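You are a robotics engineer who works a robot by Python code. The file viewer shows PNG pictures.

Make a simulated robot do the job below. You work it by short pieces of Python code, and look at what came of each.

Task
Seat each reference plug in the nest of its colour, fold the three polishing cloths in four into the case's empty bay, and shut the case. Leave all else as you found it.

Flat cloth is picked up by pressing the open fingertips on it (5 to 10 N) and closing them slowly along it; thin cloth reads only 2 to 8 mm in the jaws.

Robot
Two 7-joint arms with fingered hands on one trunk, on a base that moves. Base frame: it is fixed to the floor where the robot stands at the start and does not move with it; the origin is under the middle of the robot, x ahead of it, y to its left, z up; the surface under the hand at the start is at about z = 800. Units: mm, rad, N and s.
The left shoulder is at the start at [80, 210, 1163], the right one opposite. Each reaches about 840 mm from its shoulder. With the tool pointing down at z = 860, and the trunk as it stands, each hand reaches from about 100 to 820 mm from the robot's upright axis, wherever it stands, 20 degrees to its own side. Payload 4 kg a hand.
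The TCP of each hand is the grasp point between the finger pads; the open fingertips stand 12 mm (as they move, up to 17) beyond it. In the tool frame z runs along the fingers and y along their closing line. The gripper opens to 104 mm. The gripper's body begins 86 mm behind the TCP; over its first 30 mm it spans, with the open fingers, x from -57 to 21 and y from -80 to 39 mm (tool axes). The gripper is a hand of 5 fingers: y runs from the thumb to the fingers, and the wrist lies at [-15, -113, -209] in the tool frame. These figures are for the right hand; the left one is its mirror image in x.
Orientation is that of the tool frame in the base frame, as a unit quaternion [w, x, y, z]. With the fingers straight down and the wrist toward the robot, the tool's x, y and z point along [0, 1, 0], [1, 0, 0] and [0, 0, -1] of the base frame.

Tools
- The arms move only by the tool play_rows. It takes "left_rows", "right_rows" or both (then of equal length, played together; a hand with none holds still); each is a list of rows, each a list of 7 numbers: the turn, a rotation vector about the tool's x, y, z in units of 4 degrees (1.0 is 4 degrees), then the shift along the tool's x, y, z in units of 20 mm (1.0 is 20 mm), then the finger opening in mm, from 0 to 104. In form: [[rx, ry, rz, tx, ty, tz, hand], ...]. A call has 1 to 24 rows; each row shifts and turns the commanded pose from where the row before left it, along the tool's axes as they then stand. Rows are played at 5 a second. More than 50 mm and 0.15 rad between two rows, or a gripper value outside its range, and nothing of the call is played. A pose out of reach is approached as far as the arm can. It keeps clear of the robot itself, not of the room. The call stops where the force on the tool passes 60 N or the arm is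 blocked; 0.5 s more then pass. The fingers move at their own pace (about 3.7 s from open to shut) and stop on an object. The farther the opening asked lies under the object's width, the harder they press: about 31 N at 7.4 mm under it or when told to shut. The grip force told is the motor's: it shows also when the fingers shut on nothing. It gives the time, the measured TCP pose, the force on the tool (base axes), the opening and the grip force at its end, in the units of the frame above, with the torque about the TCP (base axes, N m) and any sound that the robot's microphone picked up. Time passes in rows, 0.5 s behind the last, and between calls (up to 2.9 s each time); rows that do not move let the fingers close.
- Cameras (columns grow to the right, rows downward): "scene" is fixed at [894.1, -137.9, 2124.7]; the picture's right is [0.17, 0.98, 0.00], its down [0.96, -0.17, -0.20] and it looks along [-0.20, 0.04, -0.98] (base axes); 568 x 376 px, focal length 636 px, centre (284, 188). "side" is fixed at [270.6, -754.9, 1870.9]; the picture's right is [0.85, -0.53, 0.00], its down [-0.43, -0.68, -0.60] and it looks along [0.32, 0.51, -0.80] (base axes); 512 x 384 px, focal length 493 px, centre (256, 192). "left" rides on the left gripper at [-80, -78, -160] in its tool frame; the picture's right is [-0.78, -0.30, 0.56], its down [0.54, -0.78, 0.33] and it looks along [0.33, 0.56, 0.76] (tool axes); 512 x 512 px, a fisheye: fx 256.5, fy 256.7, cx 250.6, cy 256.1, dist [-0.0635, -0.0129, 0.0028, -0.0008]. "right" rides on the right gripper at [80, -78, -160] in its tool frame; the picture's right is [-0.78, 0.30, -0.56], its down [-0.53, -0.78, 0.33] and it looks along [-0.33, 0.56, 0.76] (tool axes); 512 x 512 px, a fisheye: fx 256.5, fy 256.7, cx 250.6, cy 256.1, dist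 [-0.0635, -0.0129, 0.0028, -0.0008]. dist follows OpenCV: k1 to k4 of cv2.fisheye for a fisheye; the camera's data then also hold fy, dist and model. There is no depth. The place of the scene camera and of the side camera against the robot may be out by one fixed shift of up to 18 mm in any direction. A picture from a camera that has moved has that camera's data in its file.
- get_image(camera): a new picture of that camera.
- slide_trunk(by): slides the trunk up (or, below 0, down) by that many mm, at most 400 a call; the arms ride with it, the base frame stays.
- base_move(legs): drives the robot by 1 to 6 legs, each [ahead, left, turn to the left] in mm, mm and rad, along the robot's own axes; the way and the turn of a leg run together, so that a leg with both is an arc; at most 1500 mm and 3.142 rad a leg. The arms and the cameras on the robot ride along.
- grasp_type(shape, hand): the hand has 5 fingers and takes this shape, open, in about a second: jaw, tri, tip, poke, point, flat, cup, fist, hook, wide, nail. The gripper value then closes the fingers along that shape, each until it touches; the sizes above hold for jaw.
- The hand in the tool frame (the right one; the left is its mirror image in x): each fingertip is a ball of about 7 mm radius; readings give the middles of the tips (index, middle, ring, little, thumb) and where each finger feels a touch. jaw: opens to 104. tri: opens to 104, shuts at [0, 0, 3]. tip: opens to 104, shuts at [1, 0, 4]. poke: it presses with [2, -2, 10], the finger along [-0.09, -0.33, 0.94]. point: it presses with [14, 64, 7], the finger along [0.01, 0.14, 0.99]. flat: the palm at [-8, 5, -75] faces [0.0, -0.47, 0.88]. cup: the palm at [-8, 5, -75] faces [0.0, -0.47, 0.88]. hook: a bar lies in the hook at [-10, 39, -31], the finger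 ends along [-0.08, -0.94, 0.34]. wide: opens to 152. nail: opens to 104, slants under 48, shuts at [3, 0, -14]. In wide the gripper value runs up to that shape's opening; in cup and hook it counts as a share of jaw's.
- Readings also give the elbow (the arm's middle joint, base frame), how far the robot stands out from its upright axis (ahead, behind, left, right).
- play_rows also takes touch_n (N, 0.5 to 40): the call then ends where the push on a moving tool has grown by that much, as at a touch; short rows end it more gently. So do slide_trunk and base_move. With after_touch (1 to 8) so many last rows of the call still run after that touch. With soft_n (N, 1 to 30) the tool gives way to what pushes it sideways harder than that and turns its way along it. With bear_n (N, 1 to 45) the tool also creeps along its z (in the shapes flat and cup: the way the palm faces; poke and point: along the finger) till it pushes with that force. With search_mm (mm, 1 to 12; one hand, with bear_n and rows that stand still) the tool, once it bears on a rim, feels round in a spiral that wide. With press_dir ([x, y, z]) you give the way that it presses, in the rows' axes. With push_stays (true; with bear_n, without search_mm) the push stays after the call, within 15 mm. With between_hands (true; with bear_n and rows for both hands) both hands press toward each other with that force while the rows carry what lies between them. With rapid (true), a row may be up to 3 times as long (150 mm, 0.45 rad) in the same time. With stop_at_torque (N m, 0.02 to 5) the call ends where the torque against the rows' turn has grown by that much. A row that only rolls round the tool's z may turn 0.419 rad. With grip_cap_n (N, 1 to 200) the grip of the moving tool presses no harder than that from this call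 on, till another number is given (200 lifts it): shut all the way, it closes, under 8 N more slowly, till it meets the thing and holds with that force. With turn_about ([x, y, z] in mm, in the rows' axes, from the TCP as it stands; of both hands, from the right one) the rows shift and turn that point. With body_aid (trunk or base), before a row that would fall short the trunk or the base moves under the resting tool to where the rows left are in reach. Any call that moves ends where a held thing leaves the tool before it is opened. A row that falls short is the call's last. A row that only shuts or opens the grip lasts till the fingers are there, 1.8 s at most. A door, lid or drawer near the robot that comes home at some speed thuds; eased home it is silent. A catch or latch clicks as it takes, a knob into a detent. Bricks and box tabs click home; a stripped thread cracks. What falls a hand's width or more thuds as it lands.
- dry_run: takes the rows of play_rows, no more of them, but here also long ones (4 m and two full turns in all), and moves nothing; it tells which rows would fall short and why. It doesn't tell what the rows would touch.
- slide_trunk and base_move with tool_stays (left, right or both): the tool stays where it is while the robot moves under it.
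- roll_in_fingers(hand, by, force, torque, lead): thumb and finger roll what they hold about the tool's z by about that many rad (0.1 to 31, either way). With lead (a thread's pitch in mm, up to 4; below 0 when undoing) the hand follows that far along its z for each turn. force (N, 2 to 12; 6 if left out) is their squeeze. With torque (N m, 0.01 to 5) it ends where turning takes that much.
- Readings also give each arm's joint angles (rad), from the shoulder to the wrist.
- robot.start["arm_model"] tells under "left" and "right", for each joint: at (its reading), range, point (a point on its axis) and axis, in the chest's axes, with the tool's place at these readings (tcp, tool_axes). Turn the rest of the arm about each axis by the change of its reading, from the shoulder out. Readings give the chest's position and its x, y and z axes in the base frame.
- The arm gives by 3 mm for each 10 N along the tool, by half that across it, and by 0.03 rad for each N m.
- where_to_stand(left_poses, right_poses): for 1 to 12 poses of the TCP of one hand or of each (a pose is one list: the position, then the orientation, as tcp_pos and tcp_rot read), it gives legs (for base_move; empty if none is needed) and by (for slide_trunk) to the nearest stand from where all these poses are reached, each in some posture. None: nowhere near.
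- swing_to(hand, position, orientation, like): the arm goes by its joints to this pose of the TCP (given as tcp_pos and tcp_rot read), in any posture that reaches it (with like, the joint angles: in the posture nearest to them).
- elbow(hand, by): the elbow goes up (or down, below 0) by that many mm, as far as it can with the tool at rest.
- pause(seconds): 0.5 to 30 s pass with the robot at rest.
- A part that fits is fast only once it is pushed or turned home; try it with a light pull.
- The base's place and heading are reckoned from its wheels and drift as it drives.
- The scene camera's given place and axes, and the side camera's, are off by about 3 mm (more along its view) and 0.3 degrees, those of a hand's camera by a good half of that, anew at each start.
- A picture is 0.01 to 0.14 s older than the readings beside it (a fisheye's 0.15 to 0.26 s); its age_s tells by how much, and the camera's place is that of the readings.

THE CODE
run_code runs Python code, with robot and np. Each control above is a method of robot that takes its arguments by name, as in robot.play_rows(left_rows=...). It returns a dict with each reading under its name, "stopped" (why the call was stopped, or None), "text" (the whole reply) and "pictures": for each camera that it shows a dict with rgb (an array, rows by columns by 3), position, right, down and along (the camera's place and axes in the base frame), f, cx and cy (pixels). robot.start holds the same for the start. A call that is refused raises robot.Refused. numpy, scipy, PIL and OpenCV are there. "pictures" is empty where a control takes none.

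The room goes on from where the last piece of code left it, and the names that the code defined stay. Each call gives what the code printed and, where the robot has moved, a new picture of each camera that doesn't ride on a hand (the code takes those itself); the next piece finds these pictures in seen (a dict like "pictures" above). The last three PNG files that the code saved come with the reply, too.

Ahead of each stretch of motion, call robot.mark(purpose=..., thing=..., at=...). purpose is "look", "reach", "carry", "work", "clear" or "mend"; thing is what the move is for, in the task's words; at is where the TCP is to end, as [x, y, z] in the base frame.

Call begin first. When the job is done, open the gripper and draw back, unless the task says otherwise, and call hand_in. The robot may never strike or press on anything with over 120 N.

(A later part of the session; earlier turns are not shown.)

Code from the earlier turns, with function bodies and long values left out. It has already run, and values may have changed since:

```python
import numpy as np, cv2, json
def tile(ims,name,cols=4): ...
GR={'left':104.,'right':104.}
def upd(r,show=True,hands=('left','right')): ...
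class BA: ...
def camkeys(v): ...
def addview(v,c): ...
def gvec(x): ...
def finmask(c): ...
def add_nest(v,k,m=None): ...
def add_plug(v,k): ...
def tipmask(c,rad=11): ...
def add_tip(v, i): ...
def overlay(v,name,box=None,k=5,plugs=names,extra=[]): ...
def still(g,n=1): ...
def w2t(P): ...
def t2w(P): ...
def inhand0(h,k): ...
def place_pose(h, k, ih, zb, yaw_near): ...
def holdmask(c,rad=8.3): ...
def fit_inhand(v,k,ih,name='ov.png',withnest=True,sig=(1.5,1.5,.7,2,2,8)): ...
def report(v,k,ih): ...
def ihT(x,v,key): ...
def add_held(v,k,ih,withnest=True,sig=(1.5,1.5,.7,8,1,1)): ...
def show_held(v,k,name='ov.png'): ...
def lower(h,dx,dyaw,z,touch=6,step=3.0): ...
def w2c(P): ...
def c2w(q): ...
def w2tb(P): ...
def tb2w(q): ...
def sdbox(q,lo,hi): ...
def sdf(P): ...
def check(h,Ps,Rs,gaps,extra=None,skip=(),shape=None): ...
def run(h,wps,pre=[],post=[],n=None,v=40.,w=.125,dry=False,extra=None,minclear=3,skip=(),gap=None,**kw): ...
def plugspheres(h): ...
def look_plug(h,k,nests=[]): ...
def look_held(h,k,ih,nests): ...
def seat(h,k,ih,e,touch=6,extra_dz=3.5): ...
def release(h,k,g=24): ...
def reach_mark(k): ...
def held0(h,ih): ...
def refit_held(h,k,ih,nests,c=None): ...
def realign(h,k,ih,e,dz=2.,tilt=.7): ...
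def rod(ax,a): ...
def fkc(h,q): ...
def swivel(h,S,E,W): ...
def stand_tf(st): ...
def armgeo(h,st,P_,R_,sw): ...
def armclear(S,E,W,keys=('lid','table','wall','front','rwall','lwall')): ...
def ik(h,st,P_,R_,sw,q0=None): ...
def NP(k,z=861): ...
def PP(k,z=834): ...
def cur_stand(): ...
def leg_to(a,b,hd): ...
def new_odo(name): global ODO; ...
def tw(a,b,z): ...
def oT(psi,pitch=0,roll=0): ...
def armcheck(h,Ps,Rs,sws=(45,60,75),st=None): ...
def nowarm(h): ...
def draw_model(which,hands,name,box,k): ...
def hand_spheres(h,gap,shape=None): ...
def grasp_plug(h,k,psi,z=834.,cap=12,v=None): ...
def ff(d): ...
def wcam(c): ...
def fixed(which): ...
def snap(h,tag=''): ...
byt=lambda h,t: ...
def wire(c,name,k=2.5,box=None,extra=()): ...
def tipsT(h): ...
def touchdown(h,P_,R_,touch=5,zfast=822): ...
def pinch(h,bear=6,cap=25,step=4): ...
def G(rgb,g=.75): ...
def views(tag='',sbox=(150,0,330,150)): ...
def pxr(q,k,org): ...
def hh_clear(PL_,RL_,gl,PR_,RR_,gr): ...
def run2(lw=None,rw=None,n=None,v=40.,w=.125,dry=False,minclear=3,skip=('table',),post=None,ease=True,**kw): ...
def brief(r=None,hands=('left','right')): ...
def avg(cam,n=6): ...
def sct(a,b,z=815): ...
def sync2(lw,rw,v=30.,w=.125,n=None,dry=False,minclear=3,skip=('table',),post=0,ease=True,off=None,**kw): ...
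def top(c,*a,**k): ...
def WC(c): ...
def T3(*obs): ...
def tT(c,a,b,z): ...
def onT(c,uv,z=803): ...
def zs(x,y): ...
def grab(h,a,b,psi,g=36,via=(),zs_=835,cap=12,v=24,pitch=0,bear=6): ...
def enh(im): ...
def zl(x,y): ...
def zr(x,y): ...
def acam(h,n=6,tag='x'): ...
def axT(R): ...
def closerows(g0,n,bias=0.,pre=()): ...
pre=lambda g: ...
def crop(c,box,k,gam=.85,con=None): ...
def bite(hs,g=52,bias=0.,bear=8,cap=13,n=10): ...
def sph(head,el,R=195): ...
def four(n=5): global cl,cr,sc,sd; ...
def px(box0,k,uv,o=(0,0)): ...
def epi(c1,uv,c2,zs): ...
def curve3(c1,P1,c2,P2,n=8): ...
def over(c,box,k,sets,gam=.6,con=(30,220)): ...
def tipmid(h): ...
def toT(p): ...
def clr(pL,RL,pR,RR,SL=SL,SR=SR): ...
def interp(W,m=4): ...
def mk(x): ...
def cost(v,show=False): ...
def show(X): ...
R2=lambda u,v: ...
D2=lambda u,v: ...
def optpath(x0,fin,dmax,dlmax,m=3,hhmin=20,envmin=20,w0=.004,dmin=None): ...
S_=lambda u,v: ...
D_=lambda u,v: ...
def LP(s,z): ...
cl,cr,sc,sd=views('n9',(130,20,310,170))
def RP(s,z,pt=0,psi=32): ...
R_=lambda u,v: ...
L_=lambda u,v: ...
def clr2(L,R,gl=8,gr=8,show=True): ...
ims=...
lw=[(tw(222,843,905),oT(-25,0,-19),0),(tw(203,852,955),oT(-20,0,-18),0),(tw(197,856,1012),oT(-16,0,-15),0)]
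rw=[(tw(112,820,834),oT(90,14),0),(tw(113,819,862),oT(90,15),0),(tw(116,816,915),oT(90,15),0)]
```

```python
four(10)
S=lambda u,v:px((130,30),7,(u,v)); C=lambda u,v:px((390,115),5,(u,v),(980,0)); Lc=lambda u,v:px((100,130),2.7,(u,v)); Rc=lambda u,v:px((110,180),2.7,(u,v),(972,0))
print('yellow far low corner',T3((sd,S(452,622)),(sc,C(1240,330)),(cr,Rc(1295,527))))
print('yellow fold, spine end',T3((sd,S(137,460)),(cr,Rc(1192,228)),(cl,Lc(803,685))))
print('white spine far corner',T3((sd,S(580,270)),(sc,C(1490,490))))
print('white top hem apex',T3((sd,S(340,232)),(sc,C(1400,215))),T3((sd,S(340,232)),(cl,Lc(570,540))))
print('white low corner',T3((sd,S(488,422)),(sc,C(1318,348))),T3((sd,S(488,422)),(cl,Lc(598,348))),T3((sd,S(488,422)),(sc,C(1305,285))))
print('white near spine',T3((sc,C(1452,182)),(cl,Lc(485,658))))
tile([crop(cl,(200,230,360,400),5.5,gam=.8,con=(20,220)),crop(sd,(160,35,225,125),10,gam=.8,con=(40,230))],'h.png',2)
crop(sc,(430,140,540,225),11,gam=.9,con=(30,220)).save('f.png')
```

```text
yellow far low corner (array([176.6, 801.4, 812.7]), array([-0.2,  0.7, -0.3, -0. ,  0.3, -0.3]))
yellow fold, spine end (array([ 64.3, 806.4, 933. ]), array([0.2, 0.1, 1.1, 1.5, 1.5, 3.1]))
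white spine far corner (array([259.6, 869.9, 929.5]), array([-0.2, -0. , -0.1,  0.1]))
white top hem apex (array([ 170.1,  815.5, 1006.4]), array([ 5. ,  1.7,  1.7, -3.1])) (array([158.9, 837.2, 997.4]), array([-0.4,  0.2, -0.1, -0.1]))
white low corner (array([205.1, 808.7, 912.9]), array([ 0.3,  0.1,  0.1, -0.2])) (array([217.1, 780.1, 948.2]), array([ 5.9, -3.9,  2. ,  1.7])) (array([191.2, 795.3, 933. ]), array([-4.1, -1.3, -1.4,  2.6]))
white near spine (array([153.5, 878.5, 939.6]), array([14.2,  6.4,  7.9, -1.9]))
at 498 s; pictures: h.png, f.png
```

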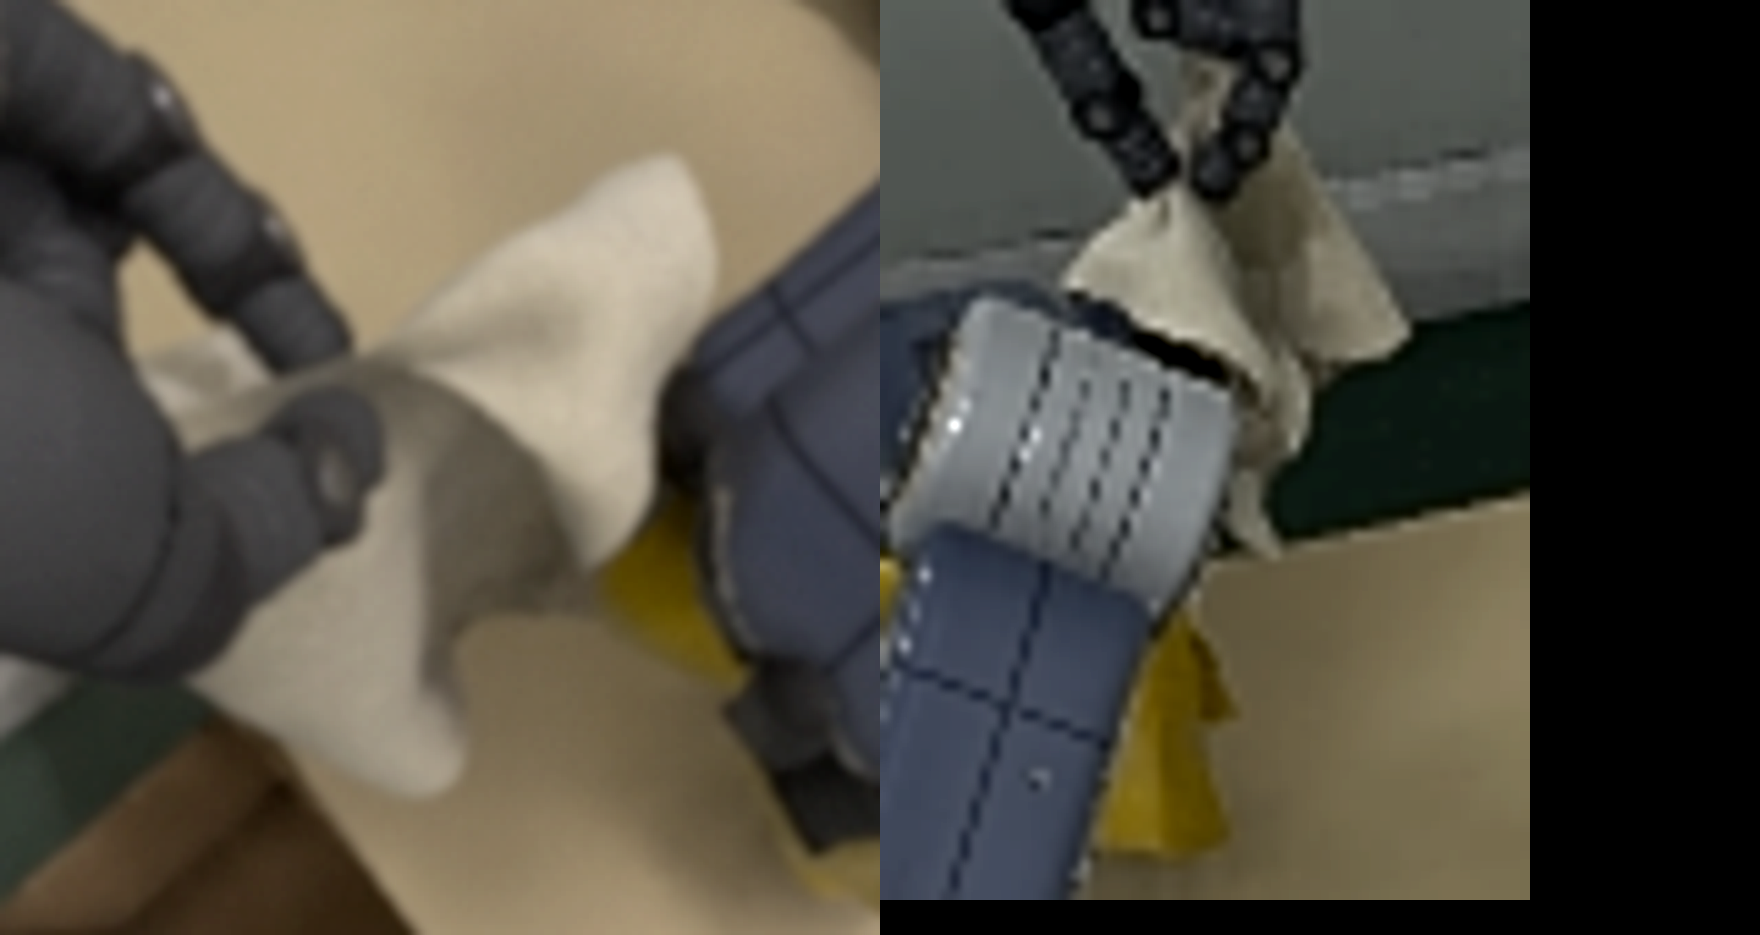

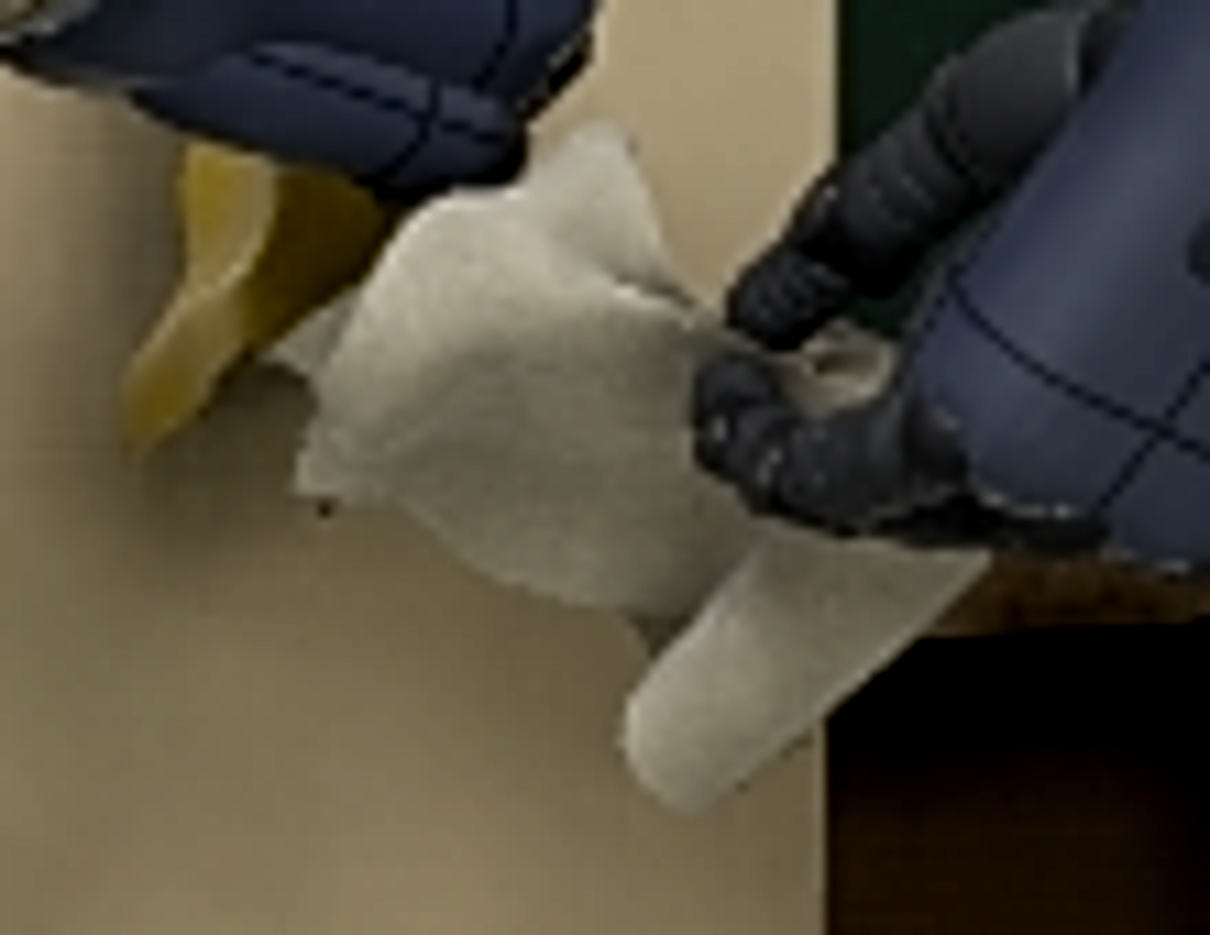

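```python
for L,R in [((275,668,1012,-8,12,-12),(198,620,915,90,15,0)),((276,622,975,-4,14,-10),(200,568,879,90,14,0)),((276,588,958,0,15,-10),(200,533,862,90,12,0)),((272,575,925,0,15,-8),(100,400,1000,70,12,0))]:
    clr2(L,R)
lw=[(tw(211,814,1070),oT(-14,3,-15),0),(tw(243,738,1090),oT(-11,8,-14),0),(tw(266,684,1074),oT(-9,11,-13),0),(tw(274,672,1030),oT(-8,12,-12),0)]
rw=[(tw(130,772,973),oT(90,15),0),(tw(163,693,993),oT(90,15),0),(tw(187,637,977),oT(90,15),0),(tw(196,624,932),oT(90,15),0)]
sync2(lw,rw,v=22,dry=True)
```

```text
hh 30 ((0, -11, 3), (-42, 24, -76)) L {} R {}
hh 32 ((0, -11, 3), (-42, 24, -76)) L {'lid': 25.8} R {}
hh 30 ((0, -23, -12), (-42, 24, -76)) L {'lid': 20.1} R {'div': 9.1}
hh 70 ((-86, -88, -173), (3, 28, -52)) L {'lid': 14.3} R {}
left clear {} arm {60: (224.0, 'table', 14), 75: (239.0, 'lid', 14)} Dmax 391
right clear {} arm {39: (83.0, 'table', 0), 54: (90.0, 'lid', 14)} Dmax 408
15 rows; hands apart (28, 0, (0, -8, 3), (-42, 24, -76)) TCP dist 133..134 ['every row is in reach']
at 498 s; pictures: scene, side
```

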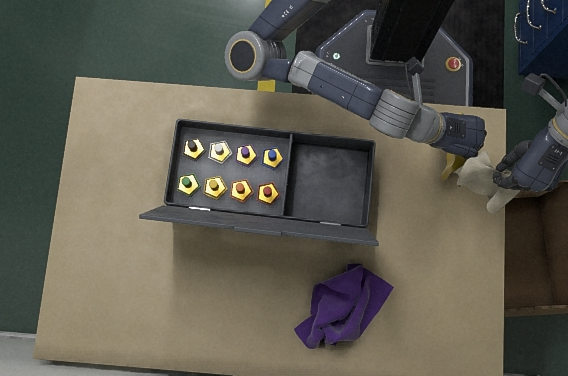

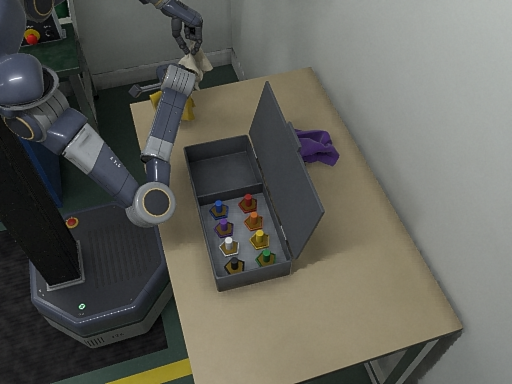

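```python
for L,R in [((255,685,1012,-8,8,-12),(196,622,915,90,15,0)),((248,668,997,-6,8,-10),(200,598,897,90,15,0)),((240,642,982,-4,8,-10),(200,566,879,90,14,0)),((235,612,966,0,8,-10),(200,533,862,90,12,0))]:
    clr2(L,R)
lw=[(tw(209,816,1070),oT(-14,2,-15),0),(tw(236,744,1090),oT(-11,5,-14),0),(tw(253,694,1072),oT(-9,7,-13),0),(tw(256,686,1024),oT(-8,8,-12),0)]
rw=[(tw(130,772,973),oT(90,15),0),(tw(163,693,993),oT(90,15),0),(tw(187,636,977),oT(90,15),0),(tw(196,623,927),oT(90,15),0)]
robot.mark(purpose='carry',thing='yellow and white cloths into the empty bay',at=[float(x) for x in tw(196,623,927)])
r=sync2(lw,rw,v=22,post=1)
four(6)
for h in('left','right'):
    t=tipsT(h)[[0,4]]; print(h,t,np.linalg.norm(t[0]-t[1]))
tile([crop(cl,(100,130,440,480),2.7,gam=.8,con=(20,200)),crop(cr,(110,180,470,480),2.7,gam=.7,con=(20,220))],'h.png',2)
tile([crop(sd,(160,70,300,200),7),crop(sc,(280,115,440,265),5)],'f.png',2)
```

```text
hh 39 ((0, -11, 3), (-42, 24, -76)) L {} R {}
hh 44 ((-3, 11, 4), (-42, 24, -76)) L {} R {}
hh 48 ((-3, 11, 4), (-42, 24, -76)) L {} R {}
hh 49 ((-3, 11, 4), (-42, 24, -76)) L {} R {'div': 9.1}
left clear {} arm {60: (227.0, 'table', 14), 75: (250.0, 'lid', 14)} Dmax 382
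right clear {} arm {39: (83.0, 'table', 0), 54: (88.0, 'lid', 14)} Dmax 409
15 rows; hands apart (28, 0, (0, -8, 3), (-42, 24, -76)) TCP dist 129..133 ['every row is in reach']
t 501.7 stopped None []
   left T [ 256.7  685.6 1024.3] psi -8.0 F [0.2, 1.3, -1.2] gap 13.3 grip 13.0 sw 88 tips [[-1.8, 9.2, 2.5], [-0.7, -6.2, 0.7]]
   right T [195.1 622.1 927.6] psi 89.8 F [0.3, -0.4, 1.6] gap 9.4 grip 12.9 sw 52 tips [[1.7, 7.9, 3.9], [1.0, -6.2, 1.4]]
left [[ 265.73  682.07 1023.56]
 [ 250.62  685.65 1022.89]] 15.543809056984644
right [[193.43 630.72 925.85]
 [194.06 616.45 924.65]] 14.337015031030644
at 502 s; pictures: scene, side, h.png, f.png
```

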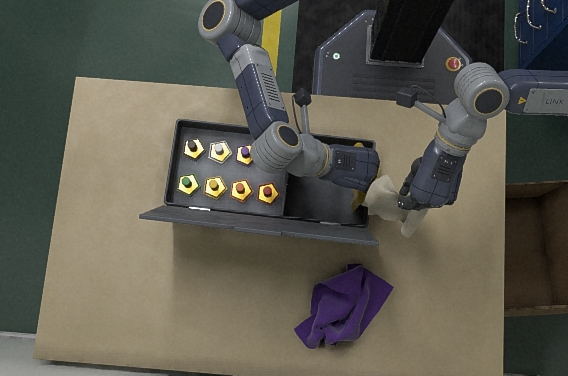

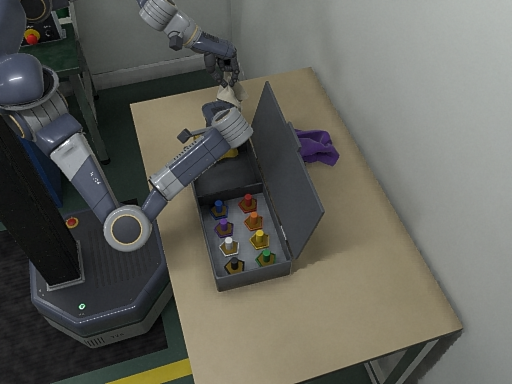

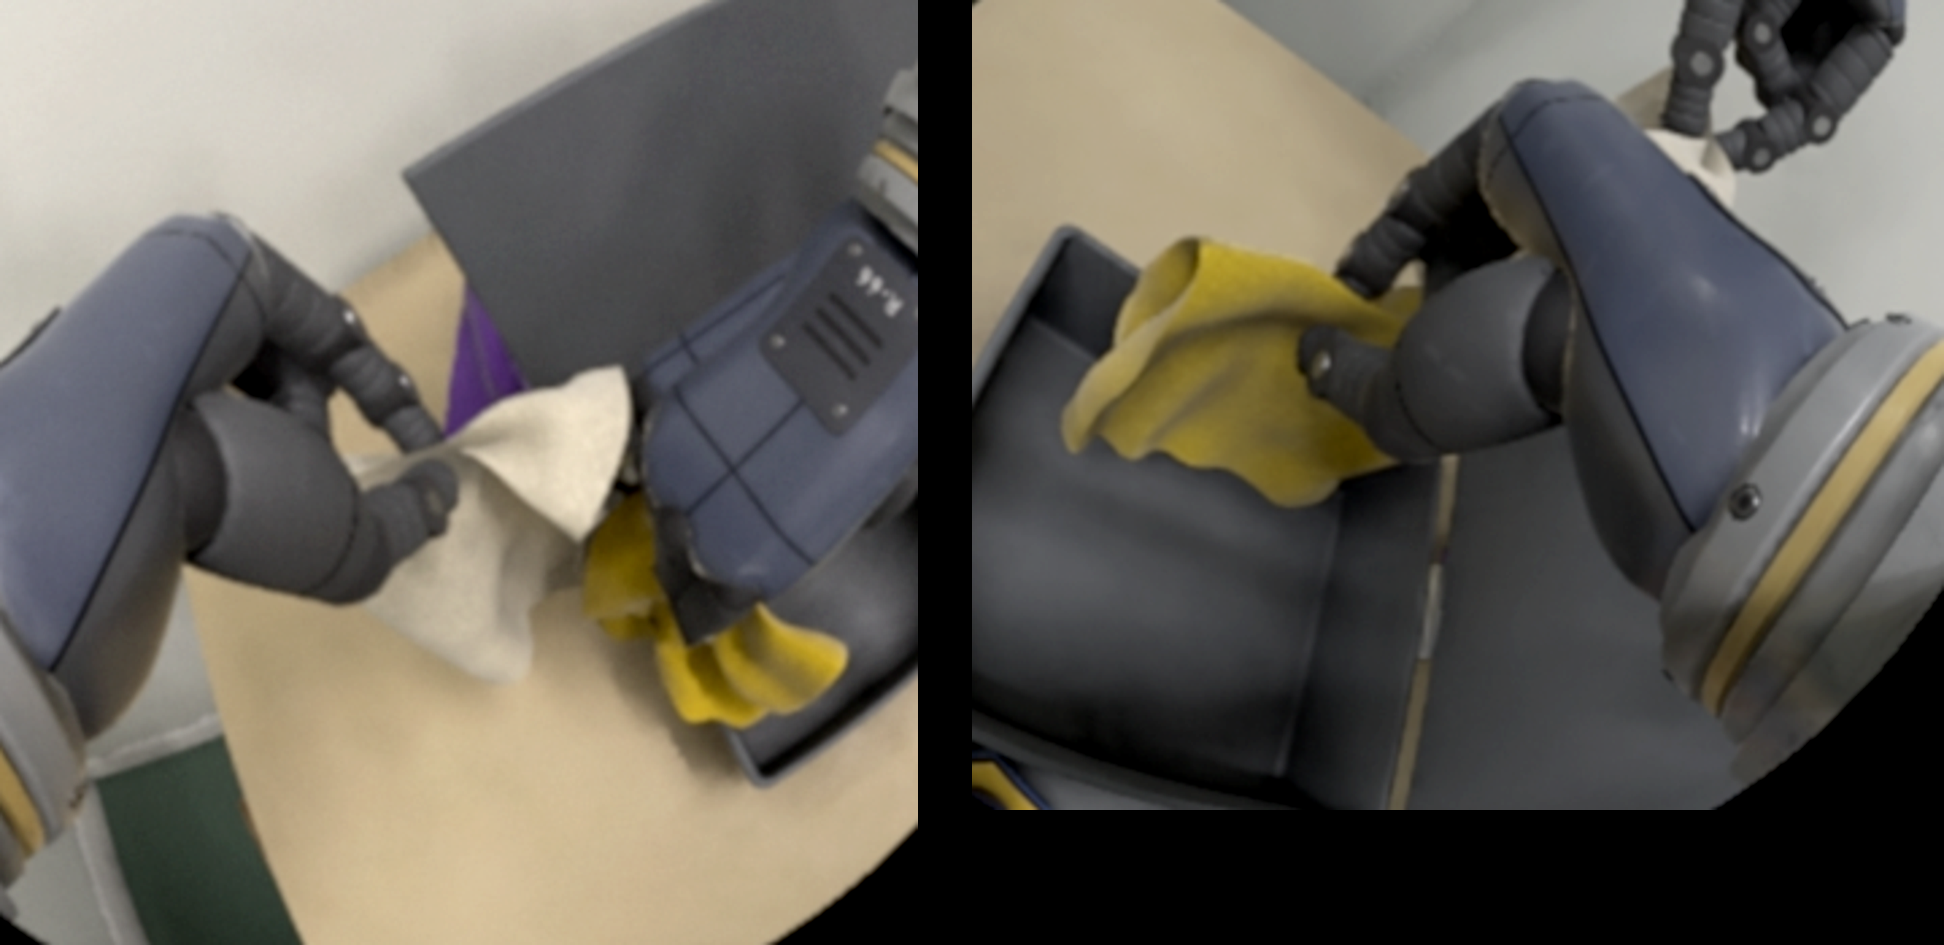

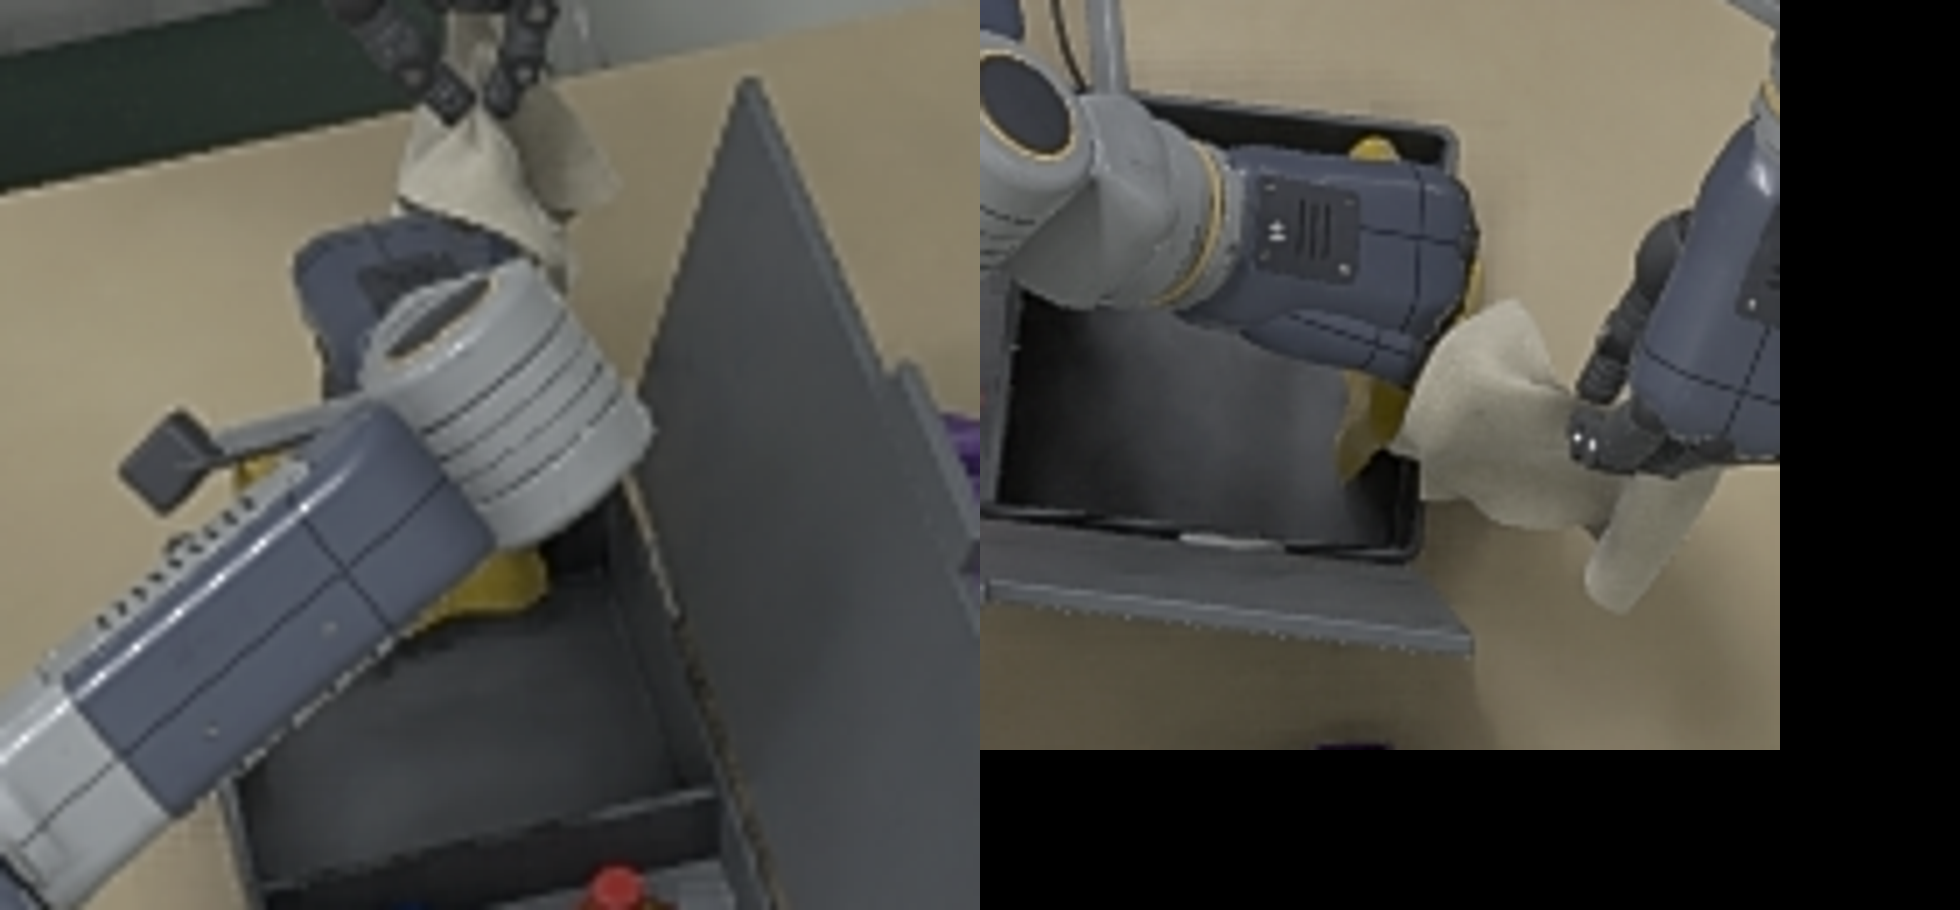

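```python
lw=[(tw(254,679,1006),oT(-7,8,-12),0),(tw(248,662,992),oT(-6,8,-11),0),(tw(241,636,978),oT(-4,8,-10),0),(tw(236,608,962),oT(-2,8,-10),0)]
rw=[(tw(197,614,908),oT(90,15),0),(tw(199,592,892),oT(90,14),0),(tw(199,561,876),oT(90,12),0),(tw(199,529,860),oT(90,9),0)]
robot.mark(purpose='carry',thing='lay the folded yellow cloth flat in the bay',at=[float(x) for x in tw(199,529,860)])
r=sync2(lw,rw,v=14,post=1)
four(6)
for h in('left','right'):
    t=tipsT(h)[[0,4]]; print(h,t,np.linalg.norm(t[0]-t[1]))
tile([crop(cl,(100,130,440,480),2.7,gam=.8,con=(20,200)),crop(cr,(110,150,470,450),2.7,gam=.7,con=(20,220))],'h.png',2)
tile([crop(sd,(160,70,300,200),7),crop(sc,(280,115,440,265),5)],'f.png',2)
```

```text
left clear {} arm {73: (222.0, 'lid', 9), 88: (222.0, 'lid', 9)} Dmax 425
right clear {'div': (9.8, 10, (0, -34, -30))} arm {37: (69.0, 'lid', 9), 52: (69.0, 'lid', 9)} Dmax 448
11 rows; hands apart (40, 1, (0, -8, 3), (-42, 24, -76)) TCP dist 131..134 ['every row is in reach']
t 505.1 stopped None []
   left T [236.5 608.3 962. ] psi -1.8 F [-0.4, 2.2, -0.2] gap 13.3 grip 12.4 sw 89 tips [[-1.8, 9.2, 2.5], [-0.7, -6.2, 0.7]]
   right T [199.1 529.9 860. ] psi 90.2 F [-1.1, 1.0, 1.5] gap 9.4 grip 12.7 sw 55 tips [[1.7, 7.9, 3.9], [1.0, -6.2, 1.4]]
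left [[245.83 605.76 961.14]
 [230.41 607.64 960.58]] 15.543809056984747
right [[197.35 538.29 857.44]
 [198.1  523.97 857.61]] 14.337015031030653
at 505 s; pictures: scene, side, h.png, f.png
```

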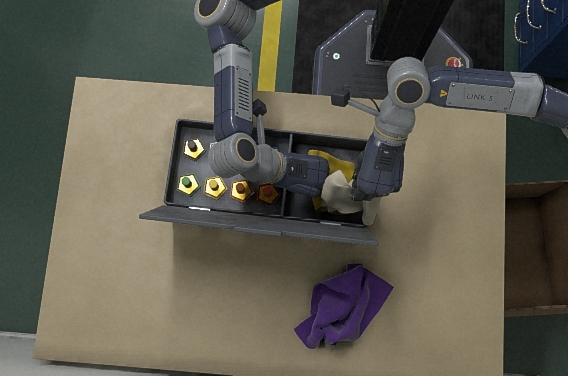

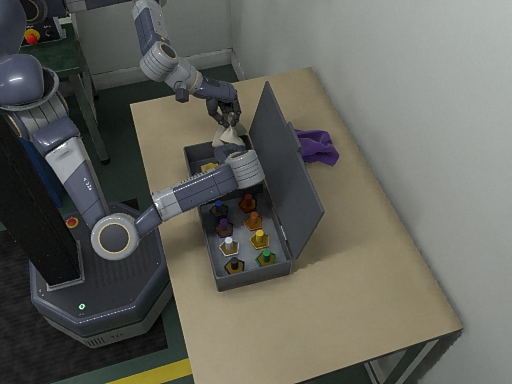

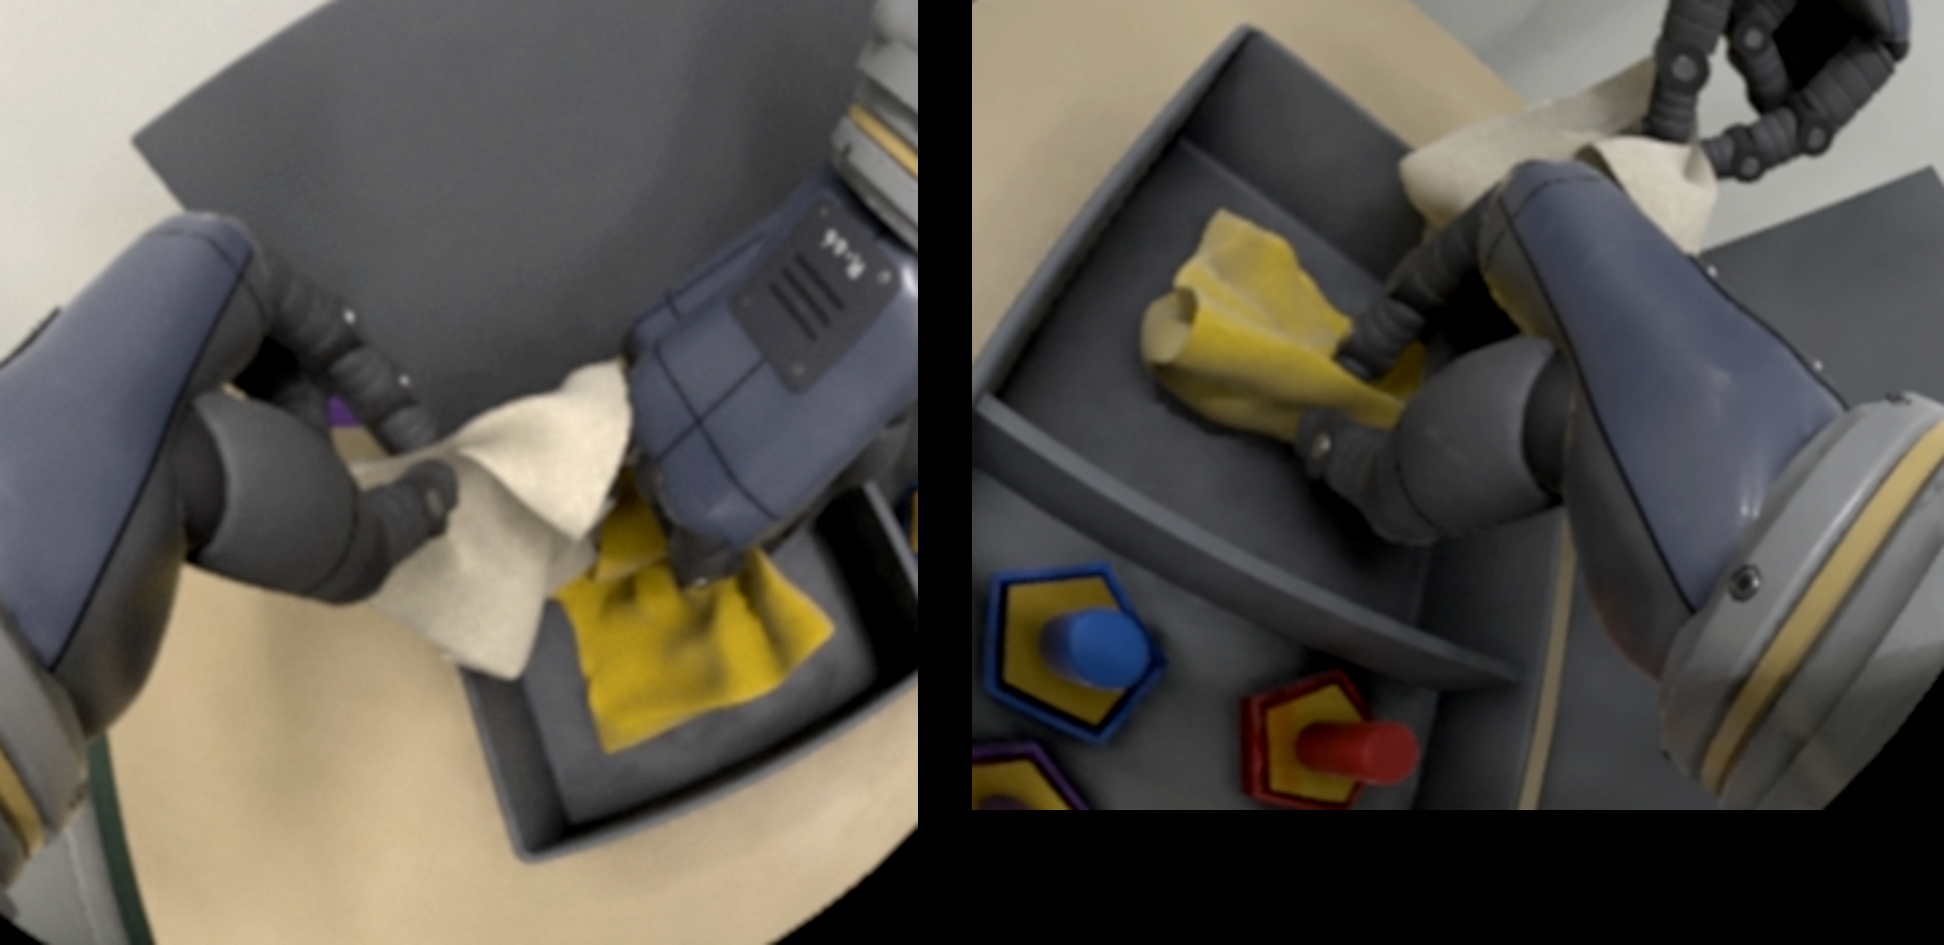

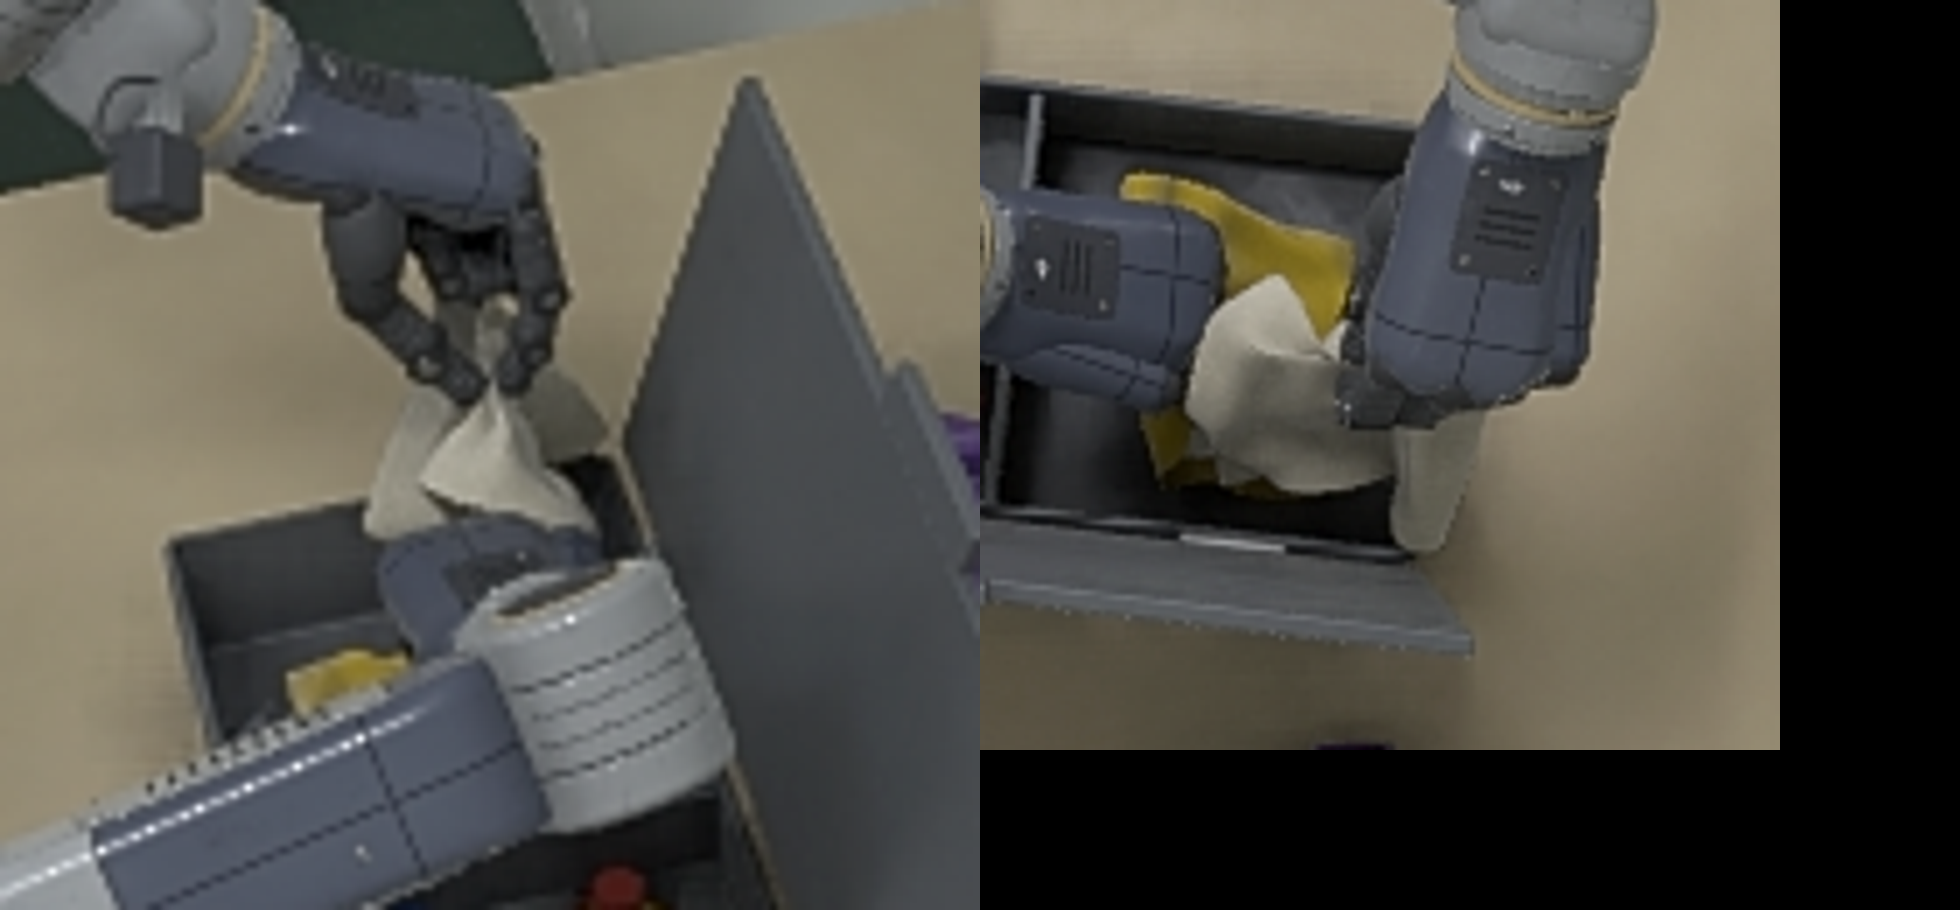

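```python
robot.mark(purpose='clear',thing='yellow cloth',at=[float(x) for x in tw(125,415,965)])
r=robot.play_rows(right_rows=[[0,0,0,0,.15,0,18],[0,0,0,0,.1,0,28],[0,0,0,0,0,0,28]]); GR['right']=28; upd(r,False); brief(r,['right'])
lw=[(tw(238,601,956),oT(-2,8,-10),0),(tw(241,593,952),oT(-1,8,-9),0),(tw(246,583,949),oT(0,8,-8),0),(tw(250,574,946),oT(0,8,-6),0)]
rw=[(tw(197,527,882),oT(90,9),28),(tw(188,502,918),oT(88,9),28),(tw(160,455,950),oT(82,10),36),(tw(125,415,965),oT(75,10),44)]
r=sync2(lw,rw,v=24)
four(6)
tile([crop(cl,(100,130,440,480),2.7,gam=.8,con=(20,200)),crop(cr,(130,100,430,400),3.2,gam=.7,con=(20,220))],'h.png',2)
tile([crop(sd,(160,70,300,200),7),crop(sc,(280,115,440,265),5)],'f.png',2)
```

```text
t 506.1 stopped None []
   right T [199.3 534.9 860.3] psi 90.2 F [-0.8, -1.3, 1.8] gap 28.8 grip 0.0 sw 55 tips [[-0.3, 21.8, 3.9], [-0.7, -21.9, 3.1]]
left clear {} arm {74: (204.0, 'lid', 8), 89: (204.0, 'lid', 8)} Dmax 475
right clear {'div': (12.1, 0, (0, -33, -12))} arm {40: (71.0, 'lid', 0), 55: (71.0, 'lid', 0)} Dmax 445
10 rows; hands apart (35, 0, (-3, 8, 4), (-42, 24, -76)) TCP dist 107..203 ['every row is in reach']
t 508.5 stopped None []
   left T [249.7 574.1 946.3] psi 0.2 F [0.5, 1.8, -0.8] gap 13.3 grip 12.5 sw 90 tips [[-1.8, 9.2, 2.5], [-0.7, -6.2, 0.7]]
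   right T [124.8 415.2 965.4] psi 75.2 F [0.8, 0.1, 0.7] gap 42.8 grip 0.1 sw 51 tips [[-0.2, 28.9, 4.1], [0.2, -29.1, 3.0]]
at 509 s; pictures: scene, side, h.png, f.png
```

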